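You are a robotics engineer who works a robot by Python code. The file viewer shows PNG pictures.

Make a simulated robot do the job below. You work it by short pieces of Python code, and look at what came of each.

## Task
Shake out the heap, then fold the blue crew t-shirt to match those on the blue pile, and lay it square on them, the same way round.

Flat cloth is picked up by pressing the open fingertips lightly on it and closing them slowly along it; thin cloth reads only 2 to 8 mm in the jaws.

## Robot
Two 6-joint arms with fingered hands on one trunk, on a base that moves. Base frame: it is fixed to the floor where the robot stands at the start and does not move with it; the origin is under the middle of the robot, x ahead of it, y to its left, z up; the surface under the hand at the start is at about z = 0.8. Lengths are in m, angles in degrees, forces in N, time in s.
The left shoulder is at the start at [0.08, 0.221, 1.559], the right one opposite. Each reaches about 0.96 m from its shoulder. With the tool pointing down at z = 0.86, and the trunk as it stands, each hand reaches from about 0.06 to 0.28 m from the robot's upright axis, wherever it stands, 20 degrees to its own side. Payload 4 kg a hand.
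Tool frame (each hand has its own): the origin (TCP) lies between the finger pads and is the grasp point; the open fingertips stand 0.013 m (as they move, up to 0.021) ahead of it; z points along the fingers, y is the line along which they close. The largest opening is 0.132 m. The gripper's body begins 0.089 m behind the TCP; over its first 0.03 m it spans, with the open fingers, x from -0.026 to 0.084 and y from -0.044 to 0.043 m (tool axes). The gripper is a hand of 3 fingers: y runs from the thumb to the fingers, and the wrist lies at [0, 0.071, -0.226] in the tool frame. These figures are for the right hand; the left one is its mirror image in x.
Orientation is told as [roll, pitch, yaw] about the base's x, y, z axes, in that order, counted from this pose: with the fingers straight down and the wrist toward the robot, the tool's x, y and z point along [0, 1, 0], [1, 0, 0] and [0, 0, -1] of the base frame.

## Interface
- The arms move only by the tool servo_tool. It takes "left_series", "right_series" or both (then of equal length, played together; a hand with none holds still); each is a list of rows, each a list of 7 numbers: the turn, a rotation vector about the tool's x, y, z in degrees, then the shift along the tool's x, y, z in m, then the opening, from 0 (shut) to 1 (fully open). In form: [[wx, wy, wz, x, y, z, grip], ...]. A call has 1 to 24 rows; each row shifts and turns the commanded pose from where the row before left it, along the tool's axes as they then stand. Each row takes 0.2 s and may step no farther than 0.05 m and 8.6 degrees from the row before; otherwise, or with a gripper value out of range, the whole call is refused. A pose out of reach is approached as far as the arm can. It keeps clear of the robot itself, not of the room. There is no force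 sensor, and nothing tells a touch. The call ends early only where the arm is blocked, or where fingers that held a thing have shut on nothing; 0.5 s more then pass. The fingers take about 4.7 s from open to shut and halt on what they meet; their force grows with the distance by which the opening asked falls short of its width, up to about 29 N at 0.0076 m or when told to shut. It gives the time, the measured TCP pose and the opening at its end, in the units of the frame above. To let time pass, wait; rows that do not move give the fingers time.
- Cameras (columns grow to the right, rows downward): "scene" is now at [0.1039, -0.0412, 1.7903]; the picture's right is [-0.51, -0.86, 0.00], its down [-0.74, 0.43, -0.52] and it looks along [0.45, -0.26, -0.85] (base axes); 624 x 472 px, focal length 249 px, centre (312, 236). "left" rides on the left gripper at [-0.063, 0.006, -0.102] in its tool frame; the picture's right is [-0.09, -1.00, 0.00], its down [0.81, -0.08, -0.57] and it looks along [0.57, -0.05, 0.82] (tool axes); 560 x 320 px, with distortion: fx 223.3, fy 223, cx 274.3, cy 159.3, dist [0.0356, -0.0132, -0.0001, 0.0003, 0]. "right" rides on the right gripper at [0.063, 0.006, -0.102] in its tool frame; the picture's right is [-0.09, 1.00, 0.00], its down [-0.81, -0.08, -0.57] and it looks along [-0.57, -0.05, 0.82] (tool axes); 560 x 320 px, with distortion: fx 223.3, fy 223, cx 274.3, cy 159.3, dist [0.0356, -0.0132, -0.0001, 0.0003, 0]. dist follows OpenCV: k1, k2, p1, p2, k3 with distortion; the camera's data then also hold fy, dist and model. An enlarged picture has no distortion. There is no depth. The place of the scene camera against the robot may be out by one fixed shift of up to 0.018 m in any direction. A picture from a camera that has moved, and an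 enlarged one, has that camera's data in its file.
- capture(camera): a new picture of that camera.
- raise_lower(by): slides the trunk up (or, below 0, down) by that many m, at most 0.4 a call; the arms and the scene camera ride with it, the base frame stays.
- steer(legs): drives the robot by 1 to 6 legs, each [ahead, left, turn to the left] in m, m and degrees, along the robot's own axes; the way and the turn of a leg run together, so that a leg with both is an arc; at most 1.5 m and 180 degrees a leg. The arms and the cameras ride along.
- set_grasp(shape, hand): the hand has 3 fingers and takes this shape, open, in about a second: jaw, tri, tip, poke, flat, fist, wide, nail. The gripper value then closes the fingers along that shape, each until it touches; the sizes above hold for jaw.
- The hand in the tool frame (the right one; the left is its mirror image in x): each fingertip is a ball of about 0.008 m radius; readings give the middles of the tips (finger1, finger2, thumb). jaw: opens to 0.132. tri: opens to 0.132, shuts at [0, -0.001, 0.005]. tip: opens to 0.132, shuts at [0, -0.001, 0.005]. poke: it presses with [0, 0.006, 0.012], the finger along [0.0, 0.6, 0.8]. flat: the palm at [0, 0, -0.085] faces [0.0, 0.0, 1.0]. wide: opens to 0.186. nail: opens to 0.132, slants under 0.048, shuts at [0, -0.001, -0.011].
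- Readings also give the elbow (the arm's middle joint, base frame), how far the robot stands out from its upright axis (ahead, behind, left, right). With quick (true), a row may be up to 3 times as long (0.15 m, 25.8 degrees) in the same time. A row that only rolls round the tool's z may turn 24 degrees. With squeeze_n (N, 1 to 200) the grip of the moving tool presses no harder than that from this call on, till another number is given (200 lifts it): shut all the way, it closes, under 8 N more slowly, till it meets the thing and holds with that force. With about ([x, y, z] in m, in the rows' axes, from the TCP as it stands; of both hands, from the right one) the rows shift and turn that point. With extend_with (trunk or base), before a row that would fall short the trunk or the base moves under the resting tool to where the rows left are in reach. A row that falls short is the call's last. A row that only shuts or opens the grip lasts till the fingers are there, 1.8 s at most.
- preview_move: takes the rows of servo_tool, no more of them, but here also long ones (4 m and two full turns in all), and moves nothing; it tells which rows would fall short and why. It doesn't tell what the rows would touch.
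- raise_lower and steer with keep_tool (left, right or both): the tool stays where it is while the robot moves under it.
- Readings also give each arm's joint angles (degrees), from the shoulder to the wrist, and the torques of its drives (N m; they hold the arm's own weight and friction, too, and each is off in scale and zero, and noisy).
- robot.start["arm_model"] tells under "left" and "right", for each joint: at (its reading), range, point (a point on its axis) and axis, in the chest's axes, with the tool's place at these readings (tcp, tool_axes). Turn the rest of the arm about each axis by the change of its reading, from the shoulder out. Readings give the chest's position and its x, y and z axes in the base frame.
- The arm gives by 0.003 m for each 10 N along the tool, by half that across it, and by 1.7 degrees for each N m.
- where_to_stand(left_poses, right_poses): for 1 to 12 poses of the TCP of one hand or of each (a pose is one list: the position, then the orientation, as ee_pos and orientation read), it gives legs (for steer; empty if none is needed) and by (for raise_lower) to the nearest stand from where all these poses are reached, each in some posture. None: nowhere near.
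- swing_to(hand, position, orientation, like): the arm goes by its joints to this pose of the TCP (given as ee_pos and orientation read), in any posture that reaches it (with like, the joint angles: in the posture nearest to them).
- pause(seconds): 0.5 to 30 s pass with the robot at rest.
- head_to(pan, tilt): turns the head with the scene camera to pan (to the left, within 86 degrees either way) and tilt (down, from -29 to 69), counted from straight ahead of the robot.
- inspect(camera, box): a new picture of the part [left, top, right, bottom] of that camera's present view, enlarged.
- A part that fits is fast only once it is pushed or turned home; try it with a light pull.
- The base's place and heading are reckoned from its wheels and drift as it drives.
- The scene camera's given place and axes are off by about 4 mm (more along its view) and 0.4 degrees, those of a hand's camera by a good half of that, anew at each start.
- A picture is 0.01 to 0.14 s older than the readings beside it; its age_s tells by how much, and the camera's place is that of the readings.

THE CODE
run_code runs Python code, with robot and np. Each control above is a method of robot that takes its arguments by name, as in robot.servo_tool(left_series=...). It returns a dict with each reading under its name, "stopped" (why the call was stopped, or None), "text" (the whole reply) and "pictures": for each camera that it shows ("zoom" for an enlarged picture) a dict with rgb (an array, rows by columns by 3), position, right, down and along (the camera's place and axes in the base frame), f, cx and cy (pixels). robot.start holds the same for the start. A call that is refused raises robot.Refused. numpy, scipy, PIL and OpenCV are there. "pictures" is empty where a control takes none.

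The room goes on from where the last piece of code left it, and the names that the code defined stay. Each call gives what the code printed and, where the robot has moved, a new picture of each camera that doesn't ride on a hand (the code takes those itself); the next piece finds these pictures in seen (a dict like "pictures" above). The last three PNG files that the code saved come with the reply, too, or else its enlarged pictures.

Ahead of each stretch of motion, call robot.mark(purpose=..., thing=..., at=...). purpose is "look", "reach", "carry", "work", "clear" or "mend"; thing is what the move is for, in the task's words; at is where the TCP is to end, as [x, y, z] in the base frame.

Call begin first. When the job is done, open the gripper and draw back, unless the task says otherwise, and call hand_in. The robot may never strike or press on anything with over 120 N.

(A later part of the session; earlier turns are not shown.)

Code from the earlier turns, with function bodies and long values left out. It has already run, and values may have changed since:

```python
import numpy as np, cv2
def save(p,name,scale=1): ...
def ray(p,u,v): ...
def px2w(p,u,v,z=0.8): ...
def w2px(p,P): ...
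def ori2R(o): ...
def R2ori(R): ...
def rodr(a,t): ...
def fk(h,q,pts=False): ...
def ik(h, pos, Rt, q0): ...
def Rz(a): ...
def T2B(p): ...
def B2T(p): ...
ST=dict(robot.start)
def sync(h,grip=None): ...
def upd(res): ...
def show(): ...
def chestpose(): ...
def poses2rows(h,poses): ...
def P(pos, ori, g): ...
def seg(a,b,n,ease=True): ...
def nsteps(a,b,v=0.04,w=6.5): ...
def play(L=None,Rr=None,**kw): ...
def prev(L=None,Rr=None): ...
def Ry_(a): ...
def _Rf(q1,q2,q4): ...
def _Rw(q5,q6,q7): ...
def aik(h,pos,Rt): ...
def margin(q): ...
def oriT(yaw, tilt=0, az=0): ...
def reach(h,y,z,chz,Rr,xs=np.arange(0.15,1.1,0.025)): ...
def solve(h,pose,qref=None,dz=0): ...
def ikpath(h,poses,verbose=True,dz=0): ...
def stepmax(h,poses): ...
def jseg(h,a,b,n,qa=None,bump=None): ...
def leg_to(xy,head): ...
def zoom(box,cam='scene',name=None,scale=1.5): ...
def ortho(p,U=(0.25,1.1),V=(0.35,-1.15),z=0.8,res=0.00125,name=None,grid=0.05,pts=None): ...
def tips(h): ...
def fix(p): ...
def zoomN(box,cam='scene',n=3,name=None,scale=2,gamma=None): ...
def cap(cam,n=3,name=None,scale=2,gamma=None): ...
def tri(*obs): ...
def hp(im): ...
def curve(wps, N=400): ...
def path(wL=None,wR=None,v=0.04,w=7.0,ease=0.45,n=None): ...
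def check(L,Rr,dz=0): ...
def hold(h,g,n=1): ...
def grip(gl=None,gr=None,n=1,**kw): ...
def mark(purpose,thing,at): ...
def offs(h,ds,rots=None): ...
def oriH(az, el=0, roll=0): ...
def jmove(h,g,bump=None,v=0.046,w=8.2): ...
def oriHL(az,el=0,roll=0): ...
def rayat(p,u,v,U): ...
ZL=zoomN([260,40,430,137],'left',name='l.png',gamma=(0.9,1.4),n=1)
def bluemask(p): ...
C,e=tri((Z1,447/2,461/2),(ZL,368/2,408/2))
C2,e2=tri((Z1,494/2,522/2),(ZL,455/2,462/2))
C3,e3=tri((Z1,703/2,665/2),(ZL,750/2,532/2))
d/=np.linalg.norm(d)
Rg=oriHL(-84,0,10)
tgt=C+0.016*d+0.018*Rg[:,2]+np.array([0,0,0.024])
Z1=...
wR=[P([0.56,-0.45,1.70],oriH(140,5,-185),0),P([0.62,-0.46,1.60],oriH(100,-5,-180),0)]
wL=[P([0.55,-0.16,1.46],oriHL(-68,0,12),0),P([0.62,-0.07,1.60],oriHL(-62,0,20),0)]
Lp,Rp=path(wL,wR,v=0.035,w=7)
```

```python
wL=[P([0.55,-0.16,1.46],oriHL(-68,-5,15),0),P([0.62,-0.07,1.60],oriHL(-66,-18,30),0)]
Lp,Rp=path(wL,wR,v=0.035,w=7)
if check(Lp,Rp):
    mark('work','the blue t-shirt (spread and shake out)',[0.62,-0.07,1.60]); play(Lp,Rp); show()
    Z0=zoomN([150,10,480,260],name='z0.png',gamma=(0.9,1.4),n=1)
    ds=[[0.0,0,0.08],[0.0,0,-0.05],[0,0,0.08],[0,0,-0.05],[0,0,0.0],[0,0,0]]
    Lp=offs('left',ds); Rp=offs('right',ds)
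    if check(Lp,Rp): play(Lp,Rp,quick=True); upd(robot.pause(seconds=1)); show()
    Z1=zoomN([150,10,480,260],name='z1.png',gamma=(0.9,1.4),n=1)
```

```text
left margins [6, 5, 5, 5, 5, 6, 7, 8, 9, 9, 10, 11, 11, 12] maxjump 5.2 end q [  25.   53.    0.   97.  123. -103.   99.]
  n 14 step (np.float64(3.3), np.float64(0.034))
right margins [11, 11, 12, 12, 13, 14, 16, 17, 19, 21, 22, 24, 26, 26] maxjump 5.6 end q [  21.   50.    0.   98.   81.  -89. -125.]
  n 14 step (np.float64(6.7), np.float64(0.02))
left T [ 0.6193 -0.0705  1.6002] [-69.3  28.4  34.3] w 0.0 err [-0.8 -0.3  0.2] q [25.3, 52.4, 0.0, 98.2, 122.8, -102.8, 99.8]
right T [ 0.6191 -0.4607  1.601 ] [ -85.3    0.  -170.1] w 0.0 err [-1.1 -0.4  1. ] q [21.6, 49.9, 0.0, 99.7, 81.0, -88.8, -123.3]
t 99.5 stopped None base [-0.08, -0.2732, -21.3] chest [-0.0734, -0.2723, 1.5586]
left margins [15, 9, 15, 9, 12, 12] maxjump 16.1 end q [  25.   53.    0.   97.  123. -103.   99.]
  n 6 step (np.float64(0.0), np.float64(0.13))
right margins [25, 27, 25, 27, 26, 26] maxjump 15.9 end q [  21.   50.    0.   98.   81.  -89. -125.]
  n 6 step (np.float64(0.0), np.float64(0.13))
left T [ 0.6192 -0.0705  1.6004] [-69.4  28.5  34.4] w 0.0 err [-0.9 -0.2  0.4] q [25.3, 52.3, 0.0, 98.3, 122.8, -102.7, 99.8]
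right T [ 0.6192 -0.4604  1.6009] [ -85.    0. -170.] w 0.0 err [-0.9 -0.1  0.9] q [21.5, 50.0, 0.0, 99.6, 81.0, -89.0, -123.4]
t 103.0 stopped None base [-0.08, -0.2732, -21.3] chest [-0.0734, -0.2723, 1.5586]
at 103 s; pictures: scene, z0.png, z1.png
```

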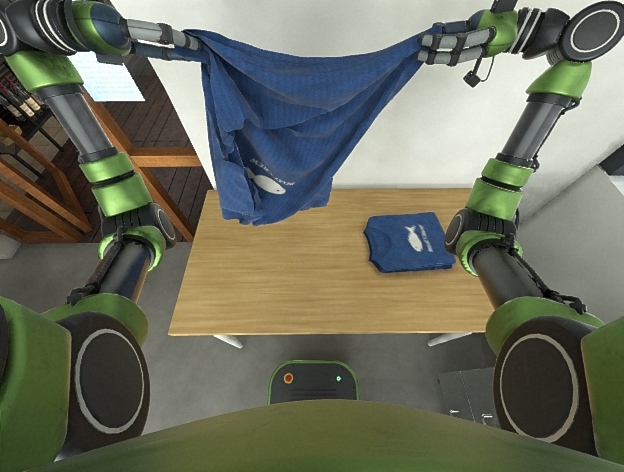

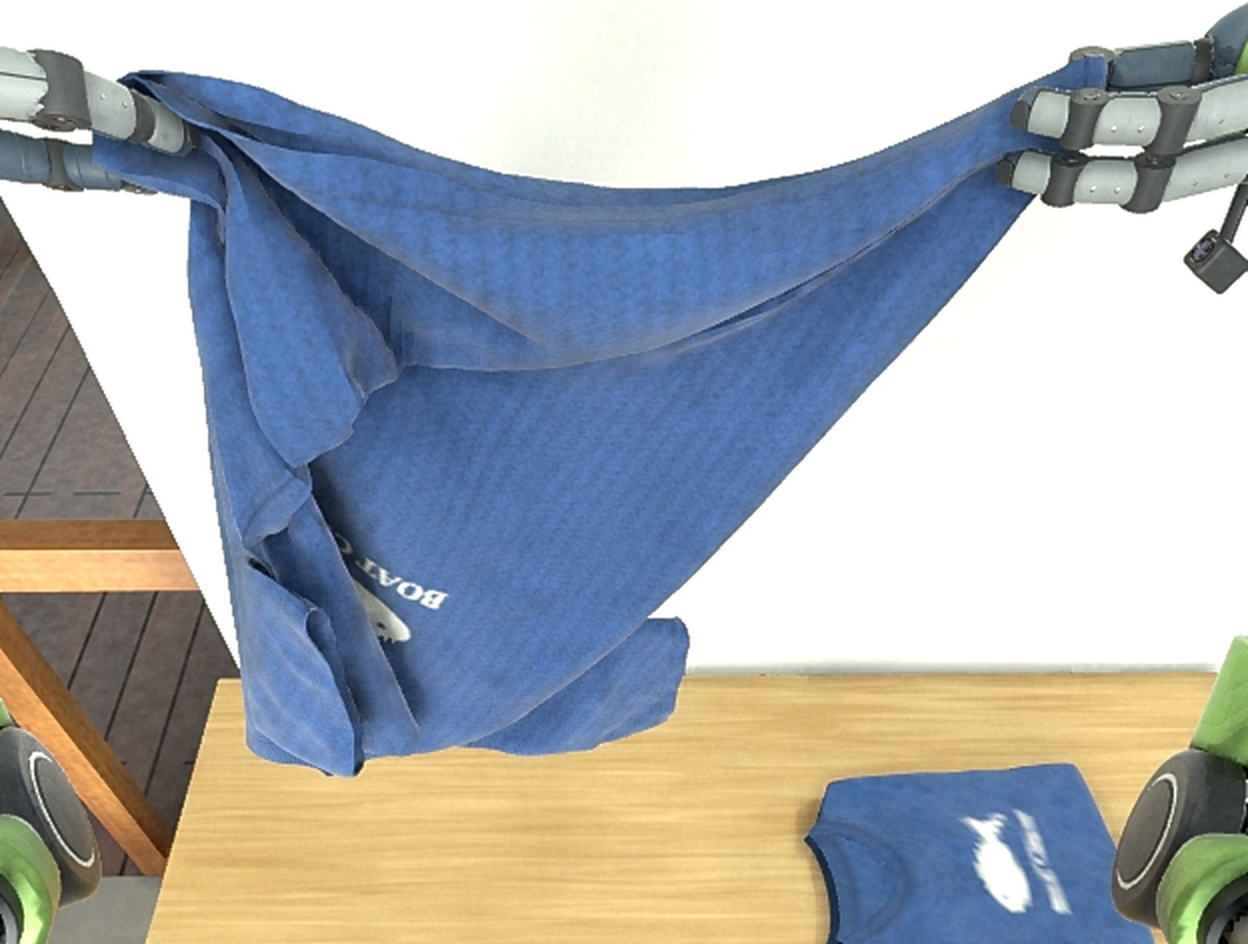

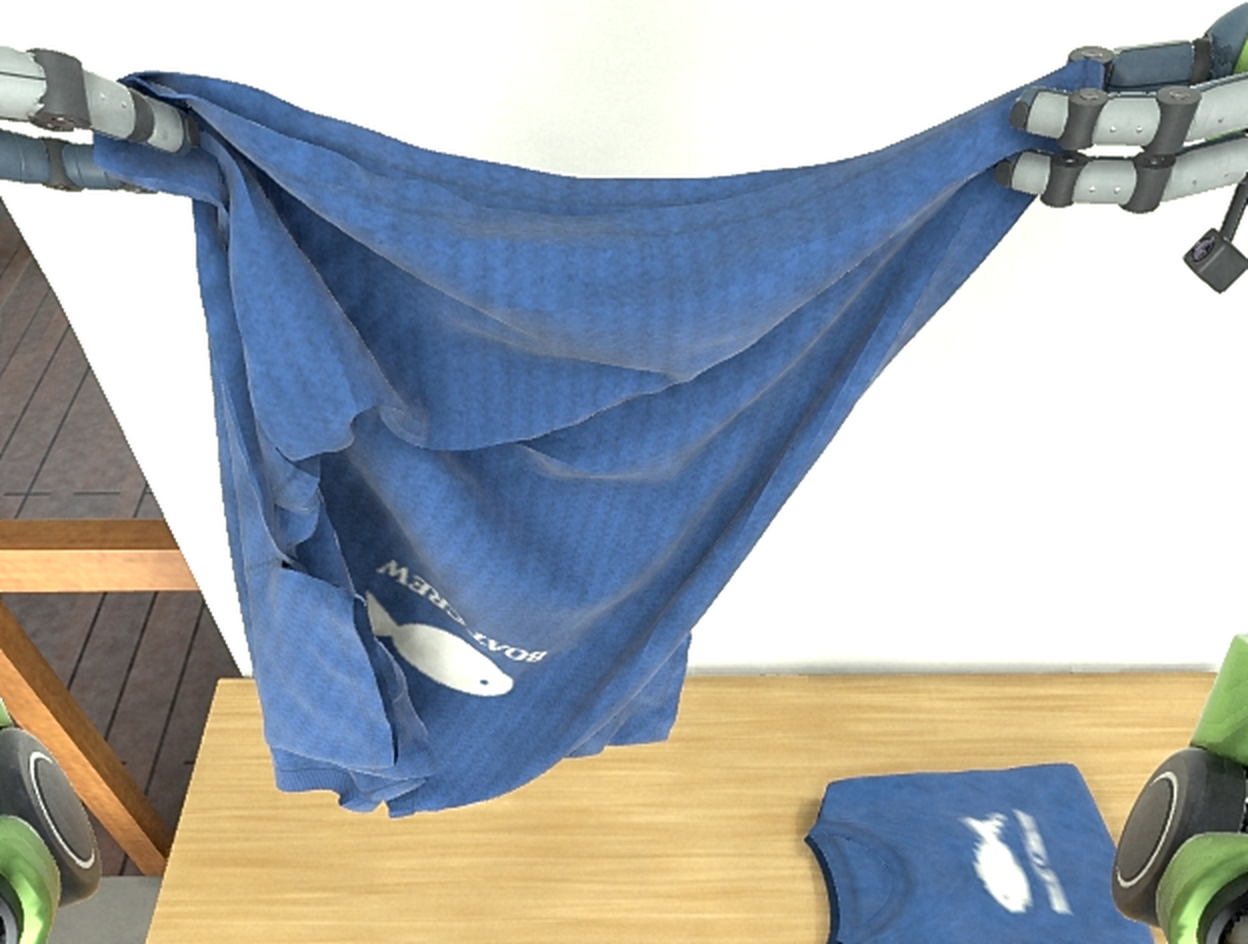

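```python
Z1=zoomN([150,10,290,115],name='z1.png',gamma=(0.9,1.6),n=1)
Lc=cap('left',name='l.png',gamma=(0.9,1.4),n=2)
Z2=zoomN([180,60,400,240],name='z2.png',gamma=(0.9,1.6),n=1)
print(ST['left_fingertips'],ST['right_fingertips'])
```

```text
[[-0.0112, 0.0054, 0.0057], [0.0125, 0.0048, 0.0059], [-0.0003, -0.0068, 0.0041]] [[0.0122, 0.0032, 0.0053], [-0.0119, 0.0065, 0.0061], [0.0006, -0.0049, 0.0041]]
at 103 s; pictures: z1.png, l.png, z2.png
```

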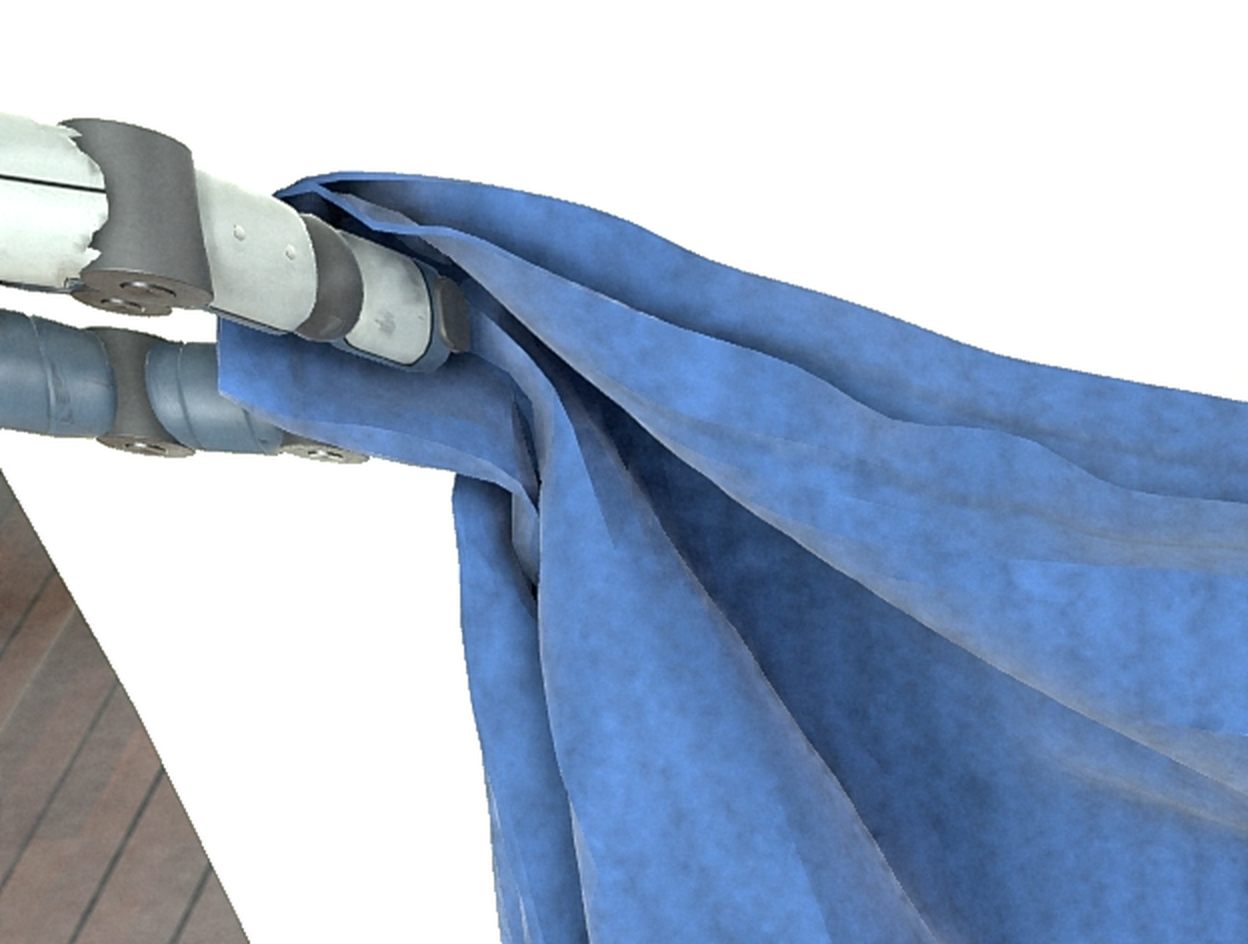

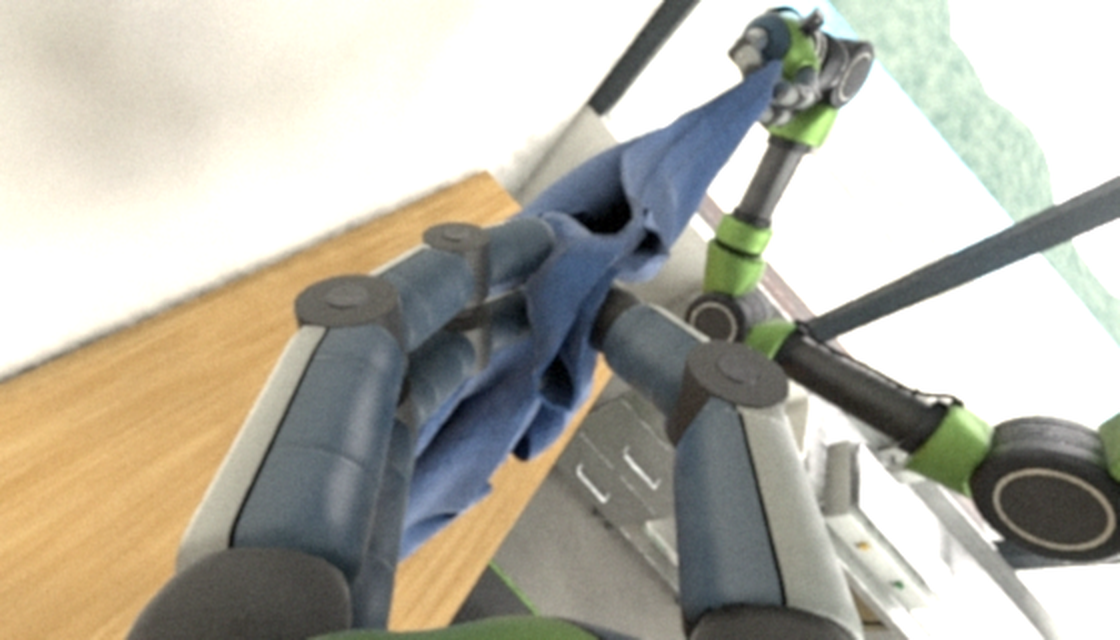

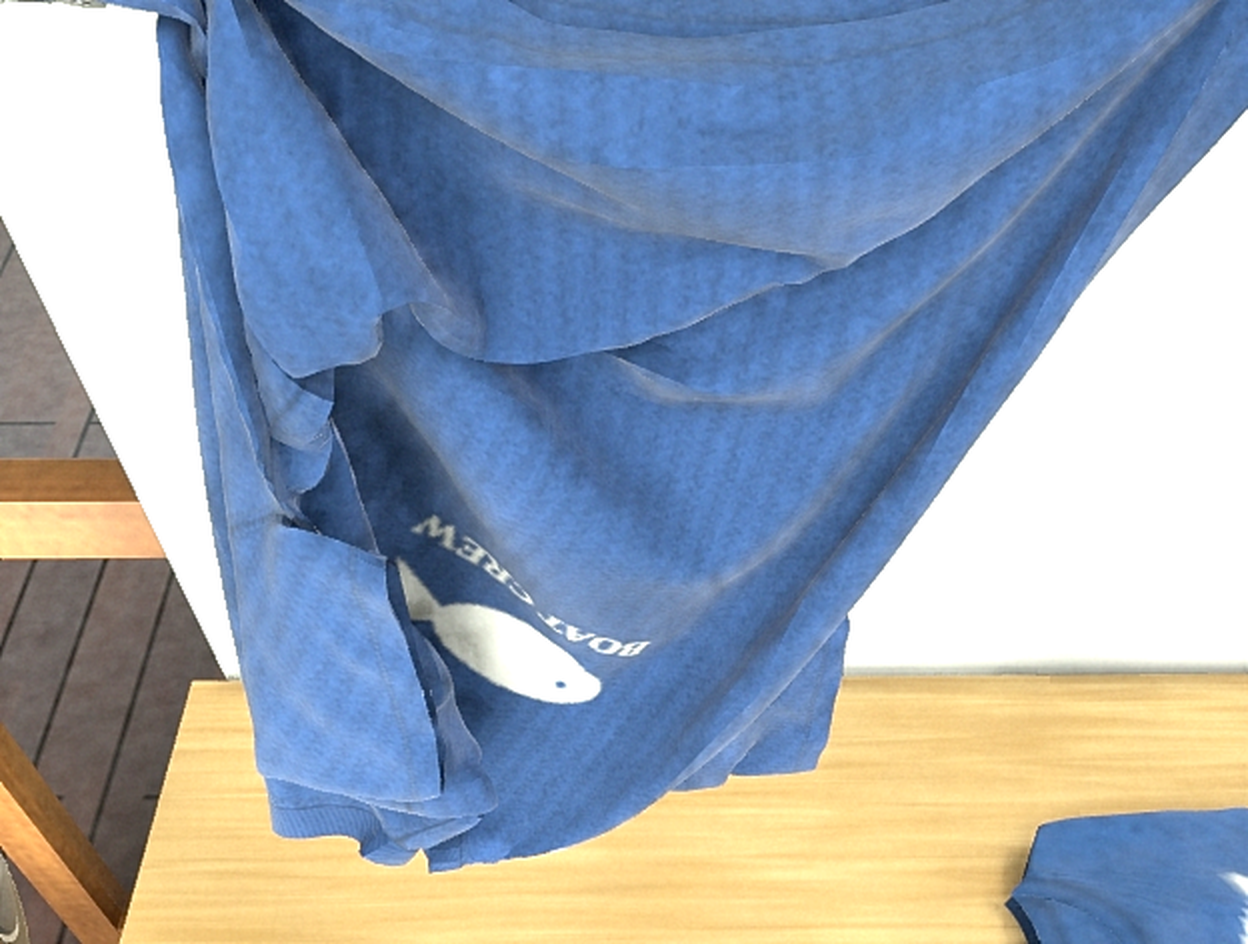

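```python
mark('mend','the blue t-shirt (free the caught pleat)',[0.62,-0.07,1.60])
grip(gl=0,n=2,squeeze_n=1); show(); print(ST['left_fingertips'],ST['right_fingertips'])
Z1=zoomN([150,10,290,115],name='z1.png',gamma=(0.9,1.6),n=1)
```

```text
left T [ 0.6192 -0.0705  1.6005] [-69.4  28.5  34.4] w 0.0 err [-0.9 -0.2  0.5] q [25.3, 52.3, 0.0, 98.3, 122.8, -102.7, 99.8]
right T [ 0.6192 -0.4604  1.6009] [ -85.    0. -170.] w 0.0 err [-0.9 -0.1  0.9] q [21.5, 50.0, 0.0, 99.6, 81.0, -89.0, -123.4]
t 104.4 stopped None base [-0.08, -0.2732, -21.3] chest [-0.0734, -0.2723, 1.5586]
[[-0.0121, 0.0074, 0.0057], [0.0129, 0.006, 0.0053], [-0.0004, -0.0081, 0.0055]] [[0.0118, 0.0042, 0.0057], [-0.0119, 0.0065, 0.0061], [0.0006, -0.0049, 0.0041]]
at 105 s; pictures: scene, z1.png
```

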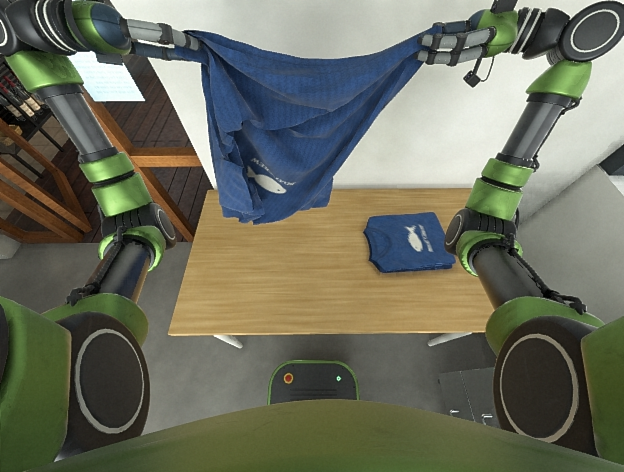

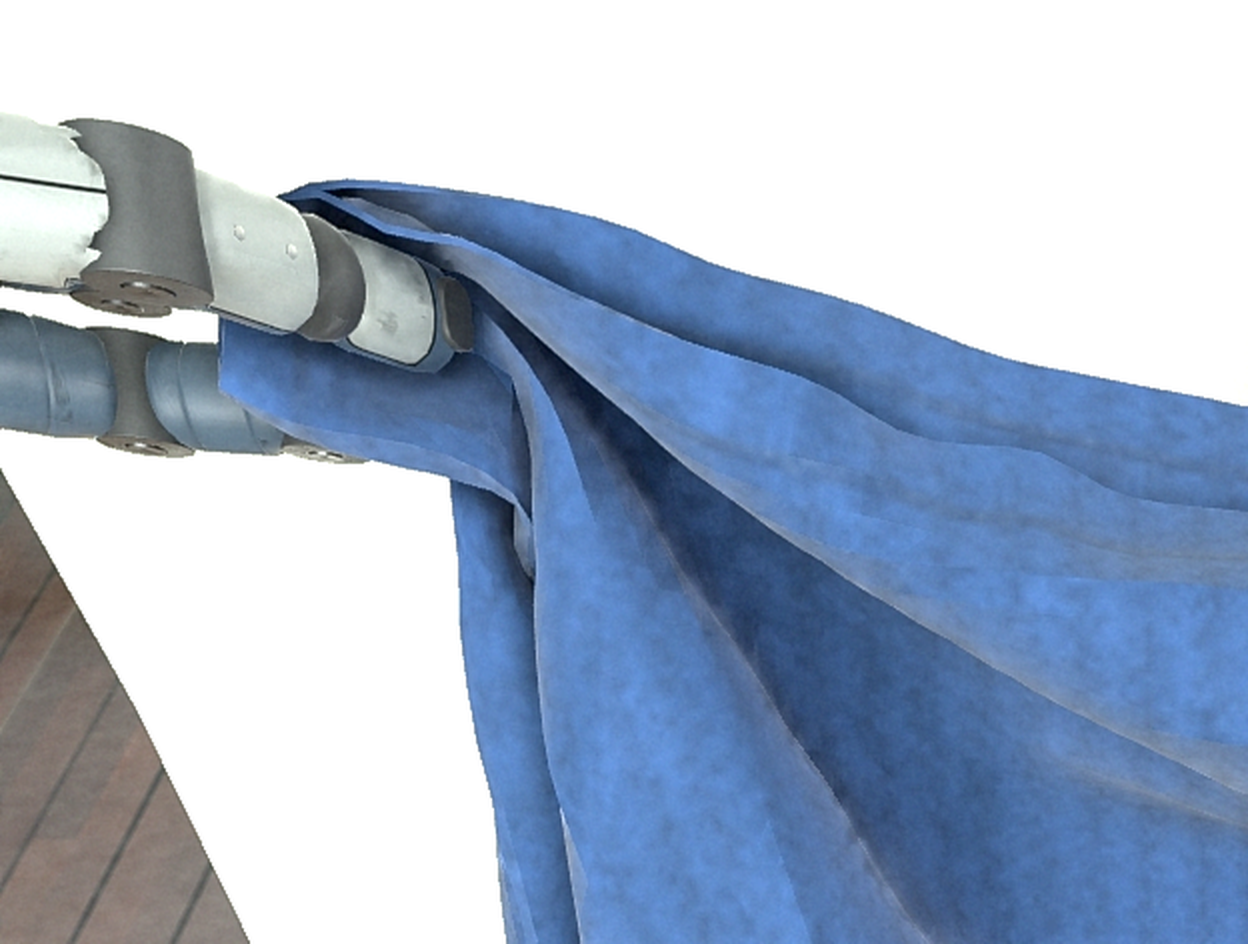

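```python
ds=[[0,-0.02,-0.08],[0,-0.02,0.065],[0,-0.02,-0.08],[0,-0.02,0.065],[0,0,0.0]]
Lp=offs('left',ds)
if check(Lp,None): play(Lp,None,quick=True); show(); print(ST['left_fingertips'],ST['right_fingertips'])
Z1=zoomN([150,10,480,260],name='z1.png',gamma=(0.9,1.4),n=1)
```

```text
left margins [9, 16, 9, 16, 12] maxjump 17.7 end q [  25.   53.    0.   97.  123. -103.   99.]
  n 5 step (np.float64(0.0), np.float64(0.145))
left T [ 0.6198 -0.0697  1.6007] [-69.4  28.3  34.2] w 0.0 err [-0.1  0.3  0.7] q [25.3, 52.4, 0.0, 98.1, 122.8, -102.8, 99.6]
right T [ 0.6189 -0.4598  1.6013] [ -85.    0. -170.] w 0.0 err [-1.   0.5  1.3] q [21.6, 50.0, 0.0, 99.6, 81.0, -89.0, -123.4]
t 108.0 stopped None base [-0.08, -0.2732, -21.3] chest [-0.0731, -0.2714, 1.5586]
[[-0.0121, 0.0074, 0.0057], [0.0125, 0.007, 0.0076], [-0.0001, -0.0069, 0.0045]] [[0.0118, 0.0042, 0.0057], [-0.0119, 0.0065, 0.0061], [0.0006, -0.0049, 0.0041]]
at 108 s; pictures: scene, z1.png
```

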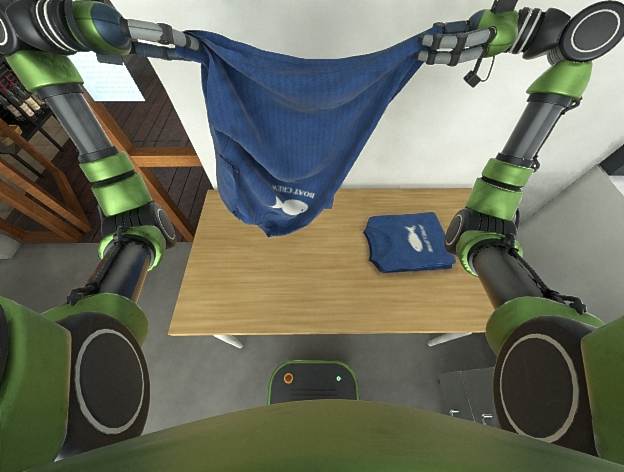

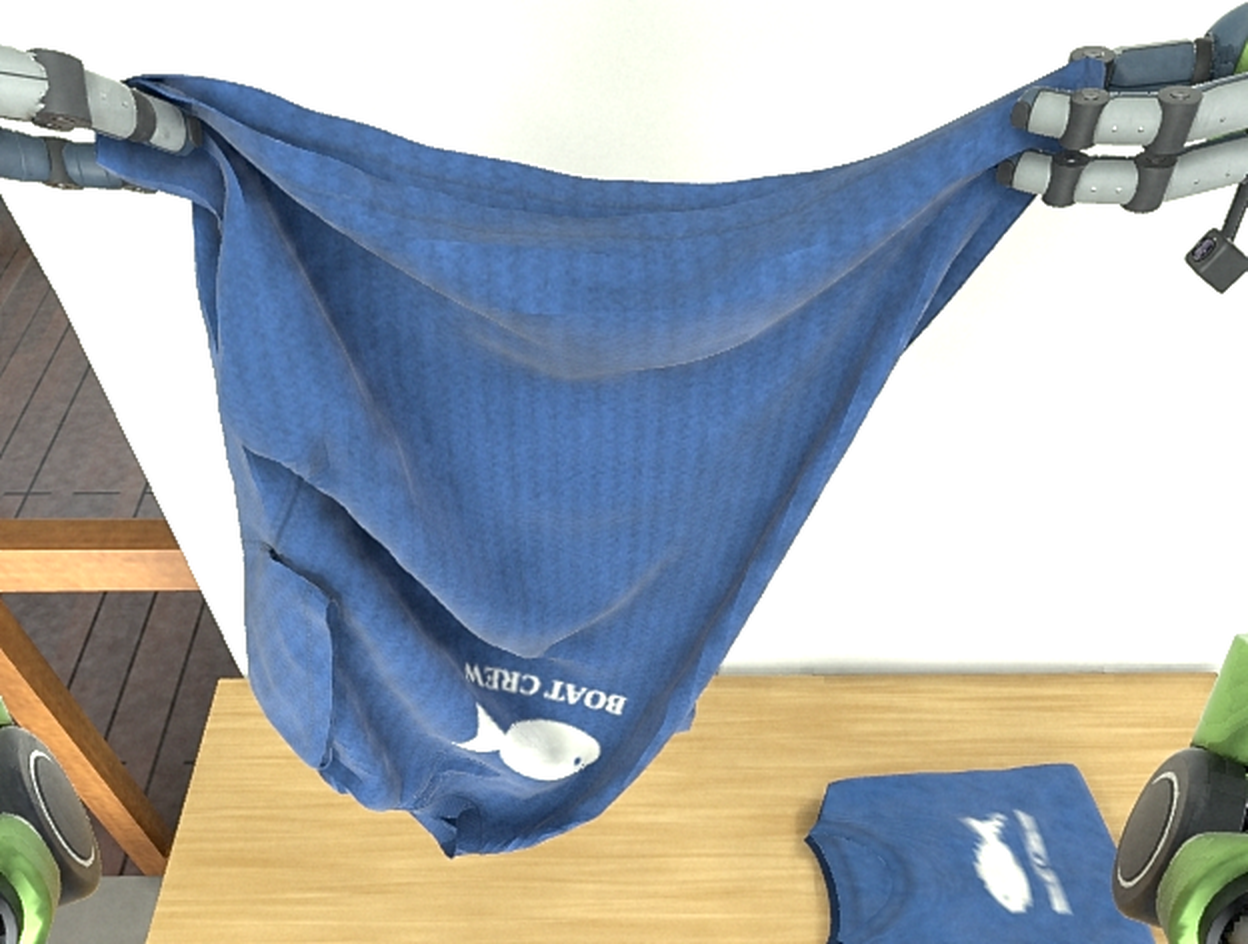

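```python
Lp=offs('left',ds)
play(Lp,None,quick=True); show(); print(ST['left_fingertips'],ST['right_fingertips'])
Z1=zoomN([150,10,480,260],name='z1.png',gamma=(0.9,1.4),n=1)
Z2=zoomN([150,10,290,115],name='z2.png',gamma=(0.9,1.6),n=1)
Lc=cap('left',name='l.png',gamma=(0.9,1.4),n=1)
```

```text
left T [ 0.619  -0.0701  1.6003] [-69.4  28.3  34.3] w 0.0 err [-0.9  0.2  0.3] q [25.3, 52.3, 0.0, 98.3, 122.8, -102.8, 99.7]
right T [ 0.619  -0.4604  1.6011] [ -85.    0. -170.] w 0.0 err [-1.1  0.   1.1] q [21.6, 50.0, 0.0, 99.6, 81.0, -89.0, -123.4]
t 112.2 stopped None base [-0.08, -0.2732, -21.3] chest [-0.0733, -0.272, 1.5586]
[[-0.0121, 0.0074, 0.0057], [0.0125, 0.007, 0.0076], [-0.0001, -0.0069, 0.0045]] [[0.0118, 0.0042, 0.0057], [-0.0119, 0.0065, 0.0061], [0.0006, -0.0049, 0.0041]]
at 114 s; pictures: scene, z1.png, z2.png, l.png
```

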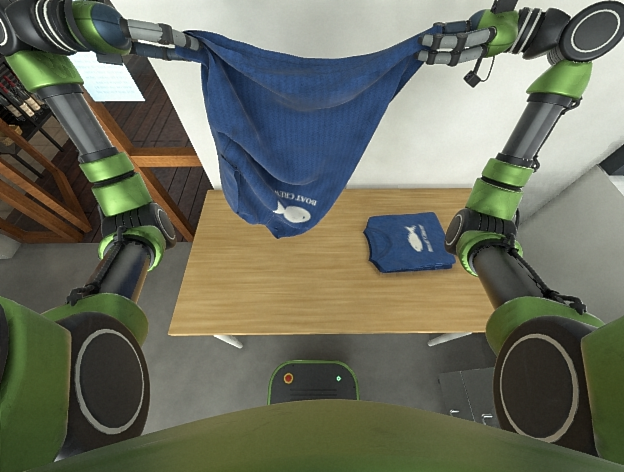

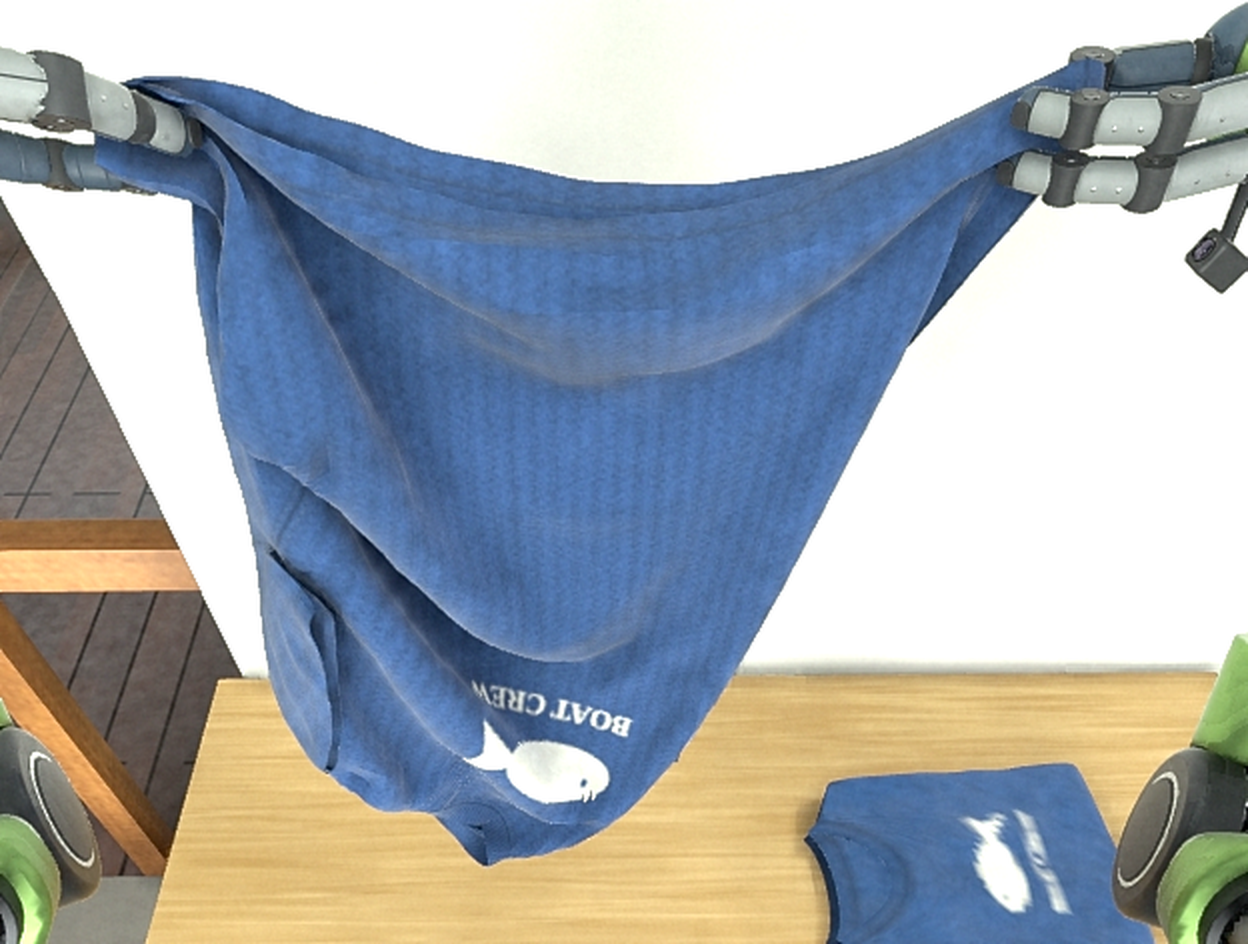

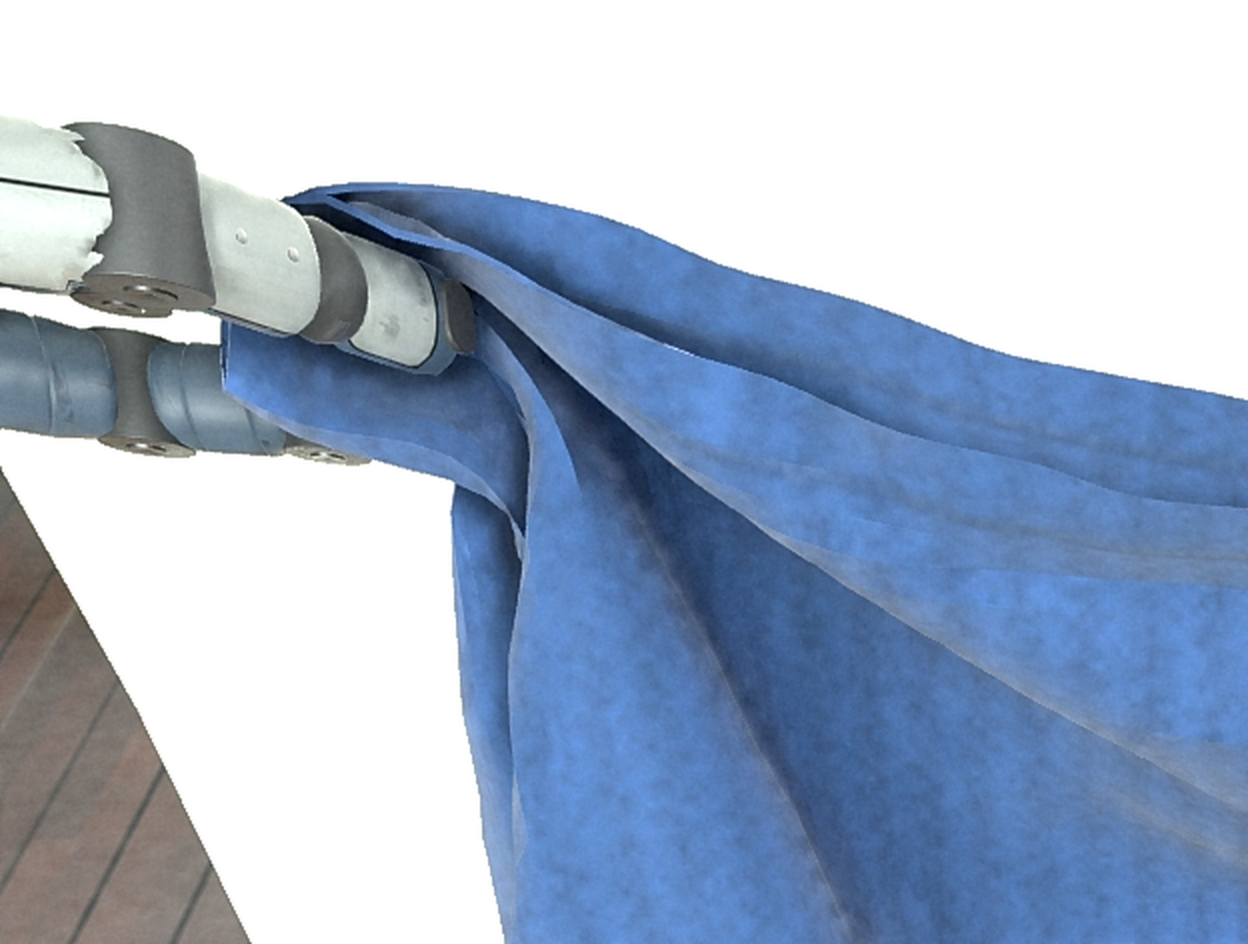

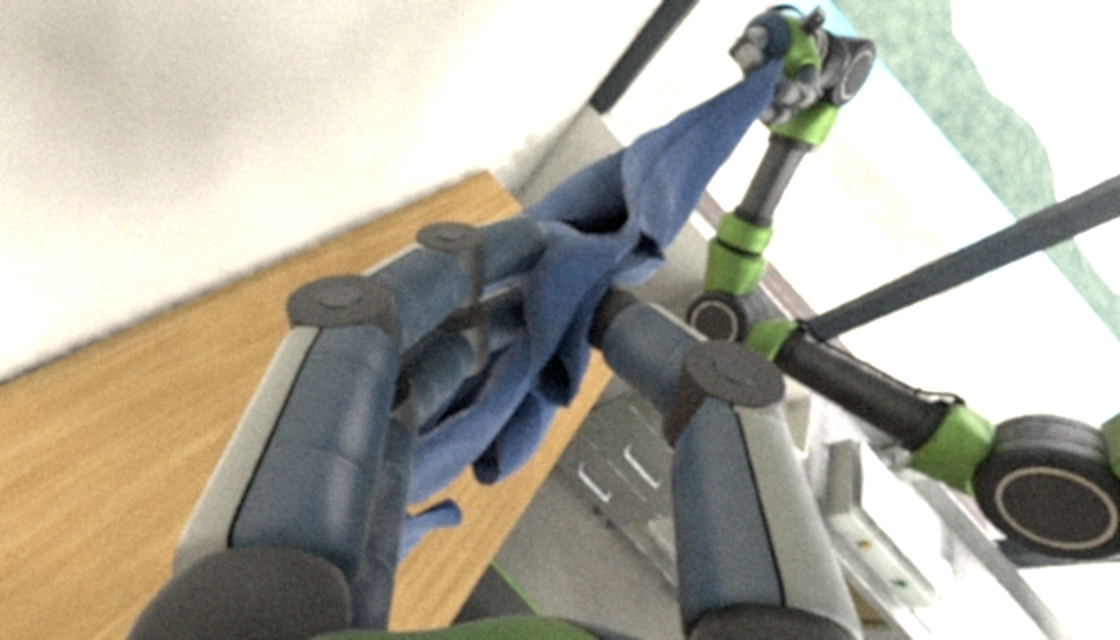

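```python
ds=[[0,-0.06,0.08],[0,-0.13,0.2],[0,-0.13,0.2],[0,-0.13,0.055],[0,-0.13,0.055],[0,-0.13,0.2],[0,-0.13,0.055],[0,-0.13,0.2],[0,-0.13,0.055],[0,-0.13,0.2],[0,-0.07,0.1],[0,0,0.0]]
Lp=offs('left',ds)
if check(Lp,None): play(Lp,None,quick=True); show(); print(ST['left_fingertips'],ST['right_fingertips'])
Z1=zoomN([150,10,480,260],name='z1.png',gamma=(0.9,1.4),n=1)
Z2=zoomN([150,10,290,115],name='z2.png',gamma=(0.9,1.6),n=1)
```

```text
left margins [19, 24, 24, 22, 22, 24, 22, 24, 22, 24, 20, 12] maxjump 20.5 end q [  25.   53.    0.   97.  123. -103.   99.]
  n 12 step (np.float64(0.0), np.float64(0.145))
left T [ 0.6194 -0.0684  1.6009] [-69.7  28.3  34.1] w 0.0 err [0.1 1.7 0.9] q [25.3, 52.3, 0.0, 98.3, 122.9, -102.6, 99.5]
right T [ 0.6191 -0.4578  1.6013] [ -84.9    0.  -170. ] w 0.0 err [-0.1  2.4  1.3] q [21.6, 50.0, 0.0, 99.7, 81.0, -89.0, -123.4]
t 118.2 stopped None base [-0.0799, -0.273, -21.3] chest [-0.0721, -0.2699, 1.5587]
[[-0.0121, 0.0074, 0.0057], [0.0125, 0.007, 0.0076], [-0.0001, -0.0069, 0.0045]] [[0.0118, 0.0042, 0.0057], [-0.0119, 0.0065, 0.0061], [0.0006, -0.0049, 0.0041]]
at 119 s; pictures: scene, z1.png, z2.png
```

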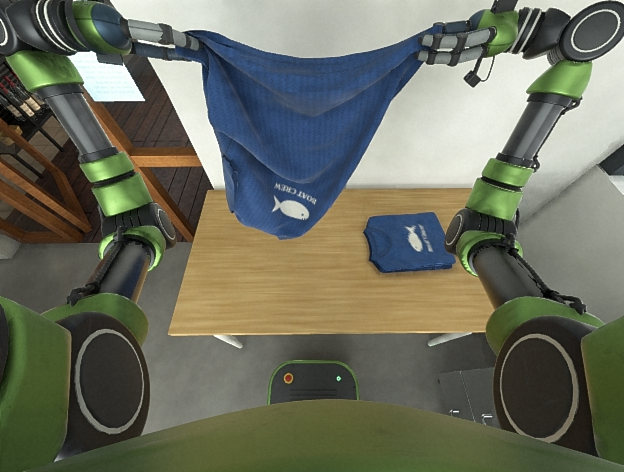

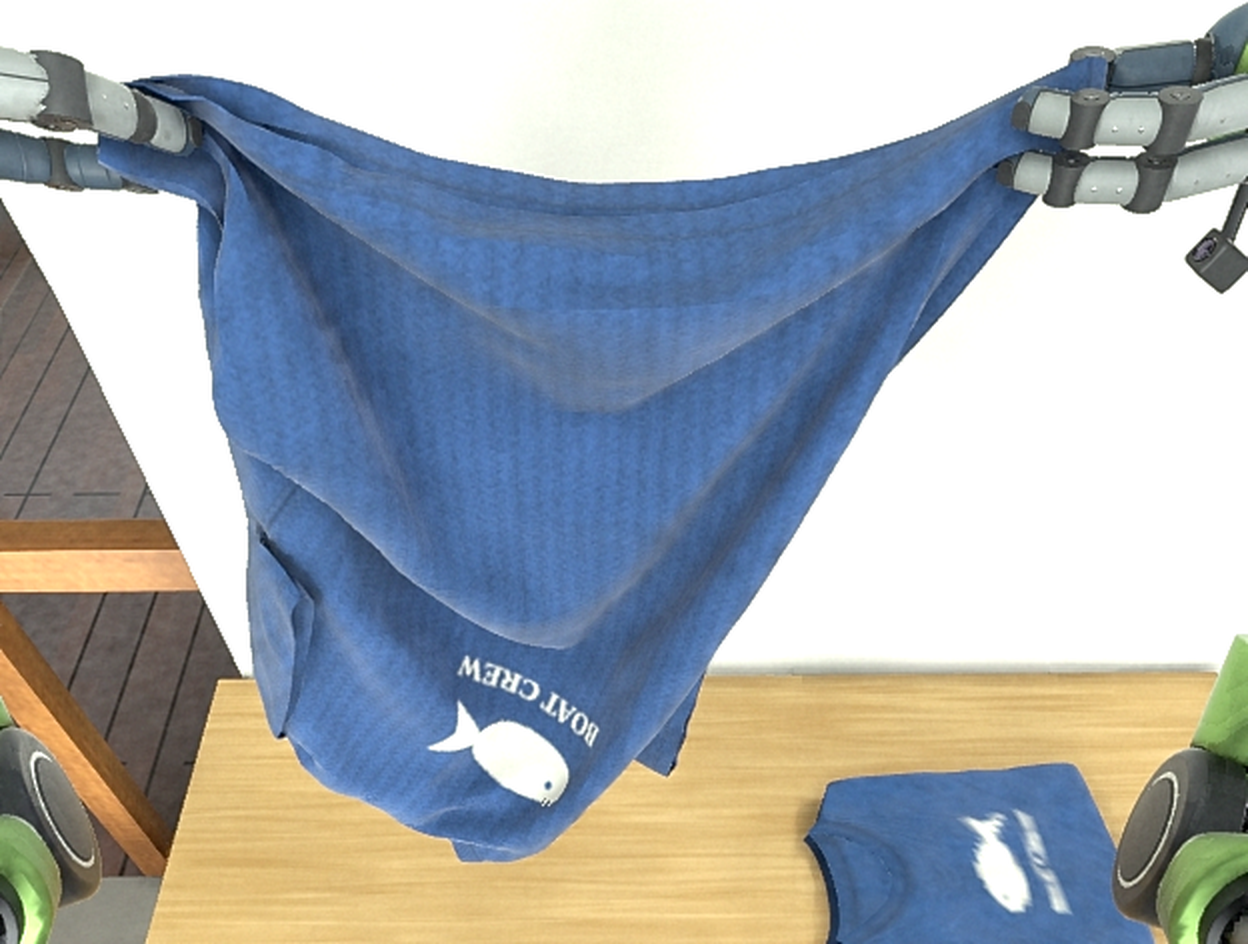

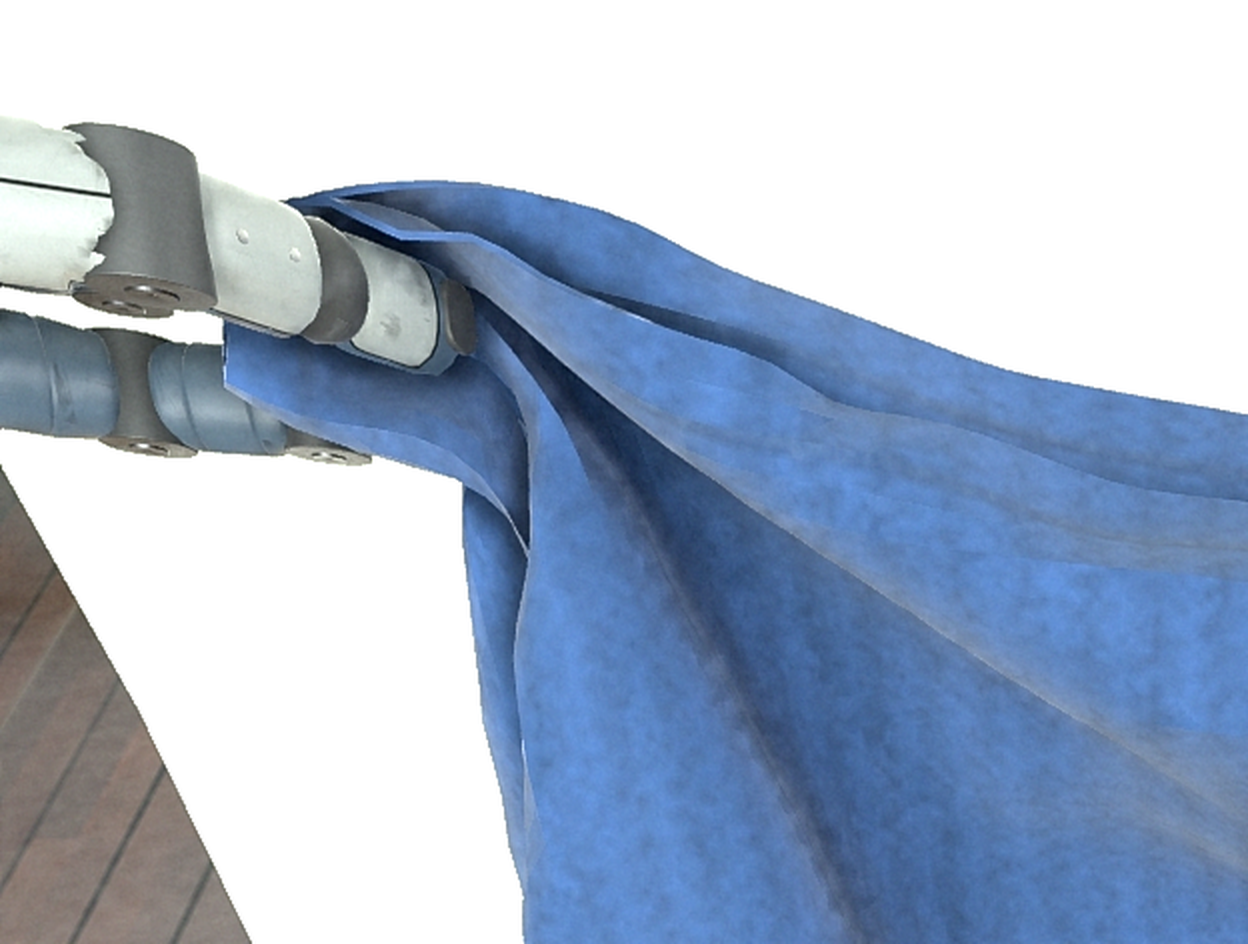

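```python
grip(gl=0,squeeze_n=200)
wR=[P([0.58,-0.44,1.70],oriH(118,0,-182),0),P([0.54,-0.41,1.76],oriH(140,5,-185),0)]
wL=[P([0.58,-0.15,1.48],oriHL(-68,-5,15),0),P([0.53,-0.285,1.385],oriHL(-72,0,8),0)]
Lp,Rp=path(wL,wR,v=0.035,w=7)
print([round(float(np.linalg.norm(a[0]-b[0])),3) for a,b in zip(Lp,Rp)])
if check(Lp,Rp):
    mark('mend','the hem corner of the blue t-shirt (grip anew)',[0.53,-0.285,1.385]); play(Lp,Rp); upd(robot.pause(seconds=1))
    Z0=zoomN([220,90,440,256],name='z0.png',gamma=(0.9,1.5),n=1)
    grip(gl=0.35); upd(robot.pause(seconds=1.0)); show()
    Z1=zoomN([220,90,440,256],name='z1.png',gamma=(0.9,1.5),n=1)
    Lc=cap('left',name='l.png',gamma=(0.9,1.4),n=1)
```

```text
[0.383, 0.373, 0.365, 0.363, 0.364, 0.367, 0.372, 0.378, 0.386, 0.392, 0.395]
left margins [12, 11, 10, 9, 8, 7, 7, 7, 8, 9, 10] maxjump 7.4 end q [   2.   13.    0.  113.  108. -105.   46.]
  n 11 step (np.float64(4.7), np.float64(0.034))
right margins [26, 25, 24, 24, 23, 23, 22, 22, 21, 21, 21] maxjump 3.5 end q [  11.   69.    0.   79.  111.  -94. -120.]
  n 11 step (np.float64(4.6), np.float64(0.026))
left T [ 0.5296 -0.2853  1.3848] [-89.8   8.2  18.3] w 0.0464 err [-0.5 -0.1 -0.2] q [1.9, 12.9, 0.0, 114.1, 108.4, -105.0, 46.7]
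right T [ 0.5393 -0.4118  1.7609] [ -94.9    5.  -130.6] w 0.0 err [-1.3 -1.4  0.9] q [10.6, 69.1, 0.0, 80.9, 111.4, -94.0, -118.8]
t 129.1 stopped None base [-0.08, -0.2732, -21.3] chest [-0.0741, -0.2728, 1.5586]
at 130 s; pictures: scene, z0.png, z1.png, l.png
```

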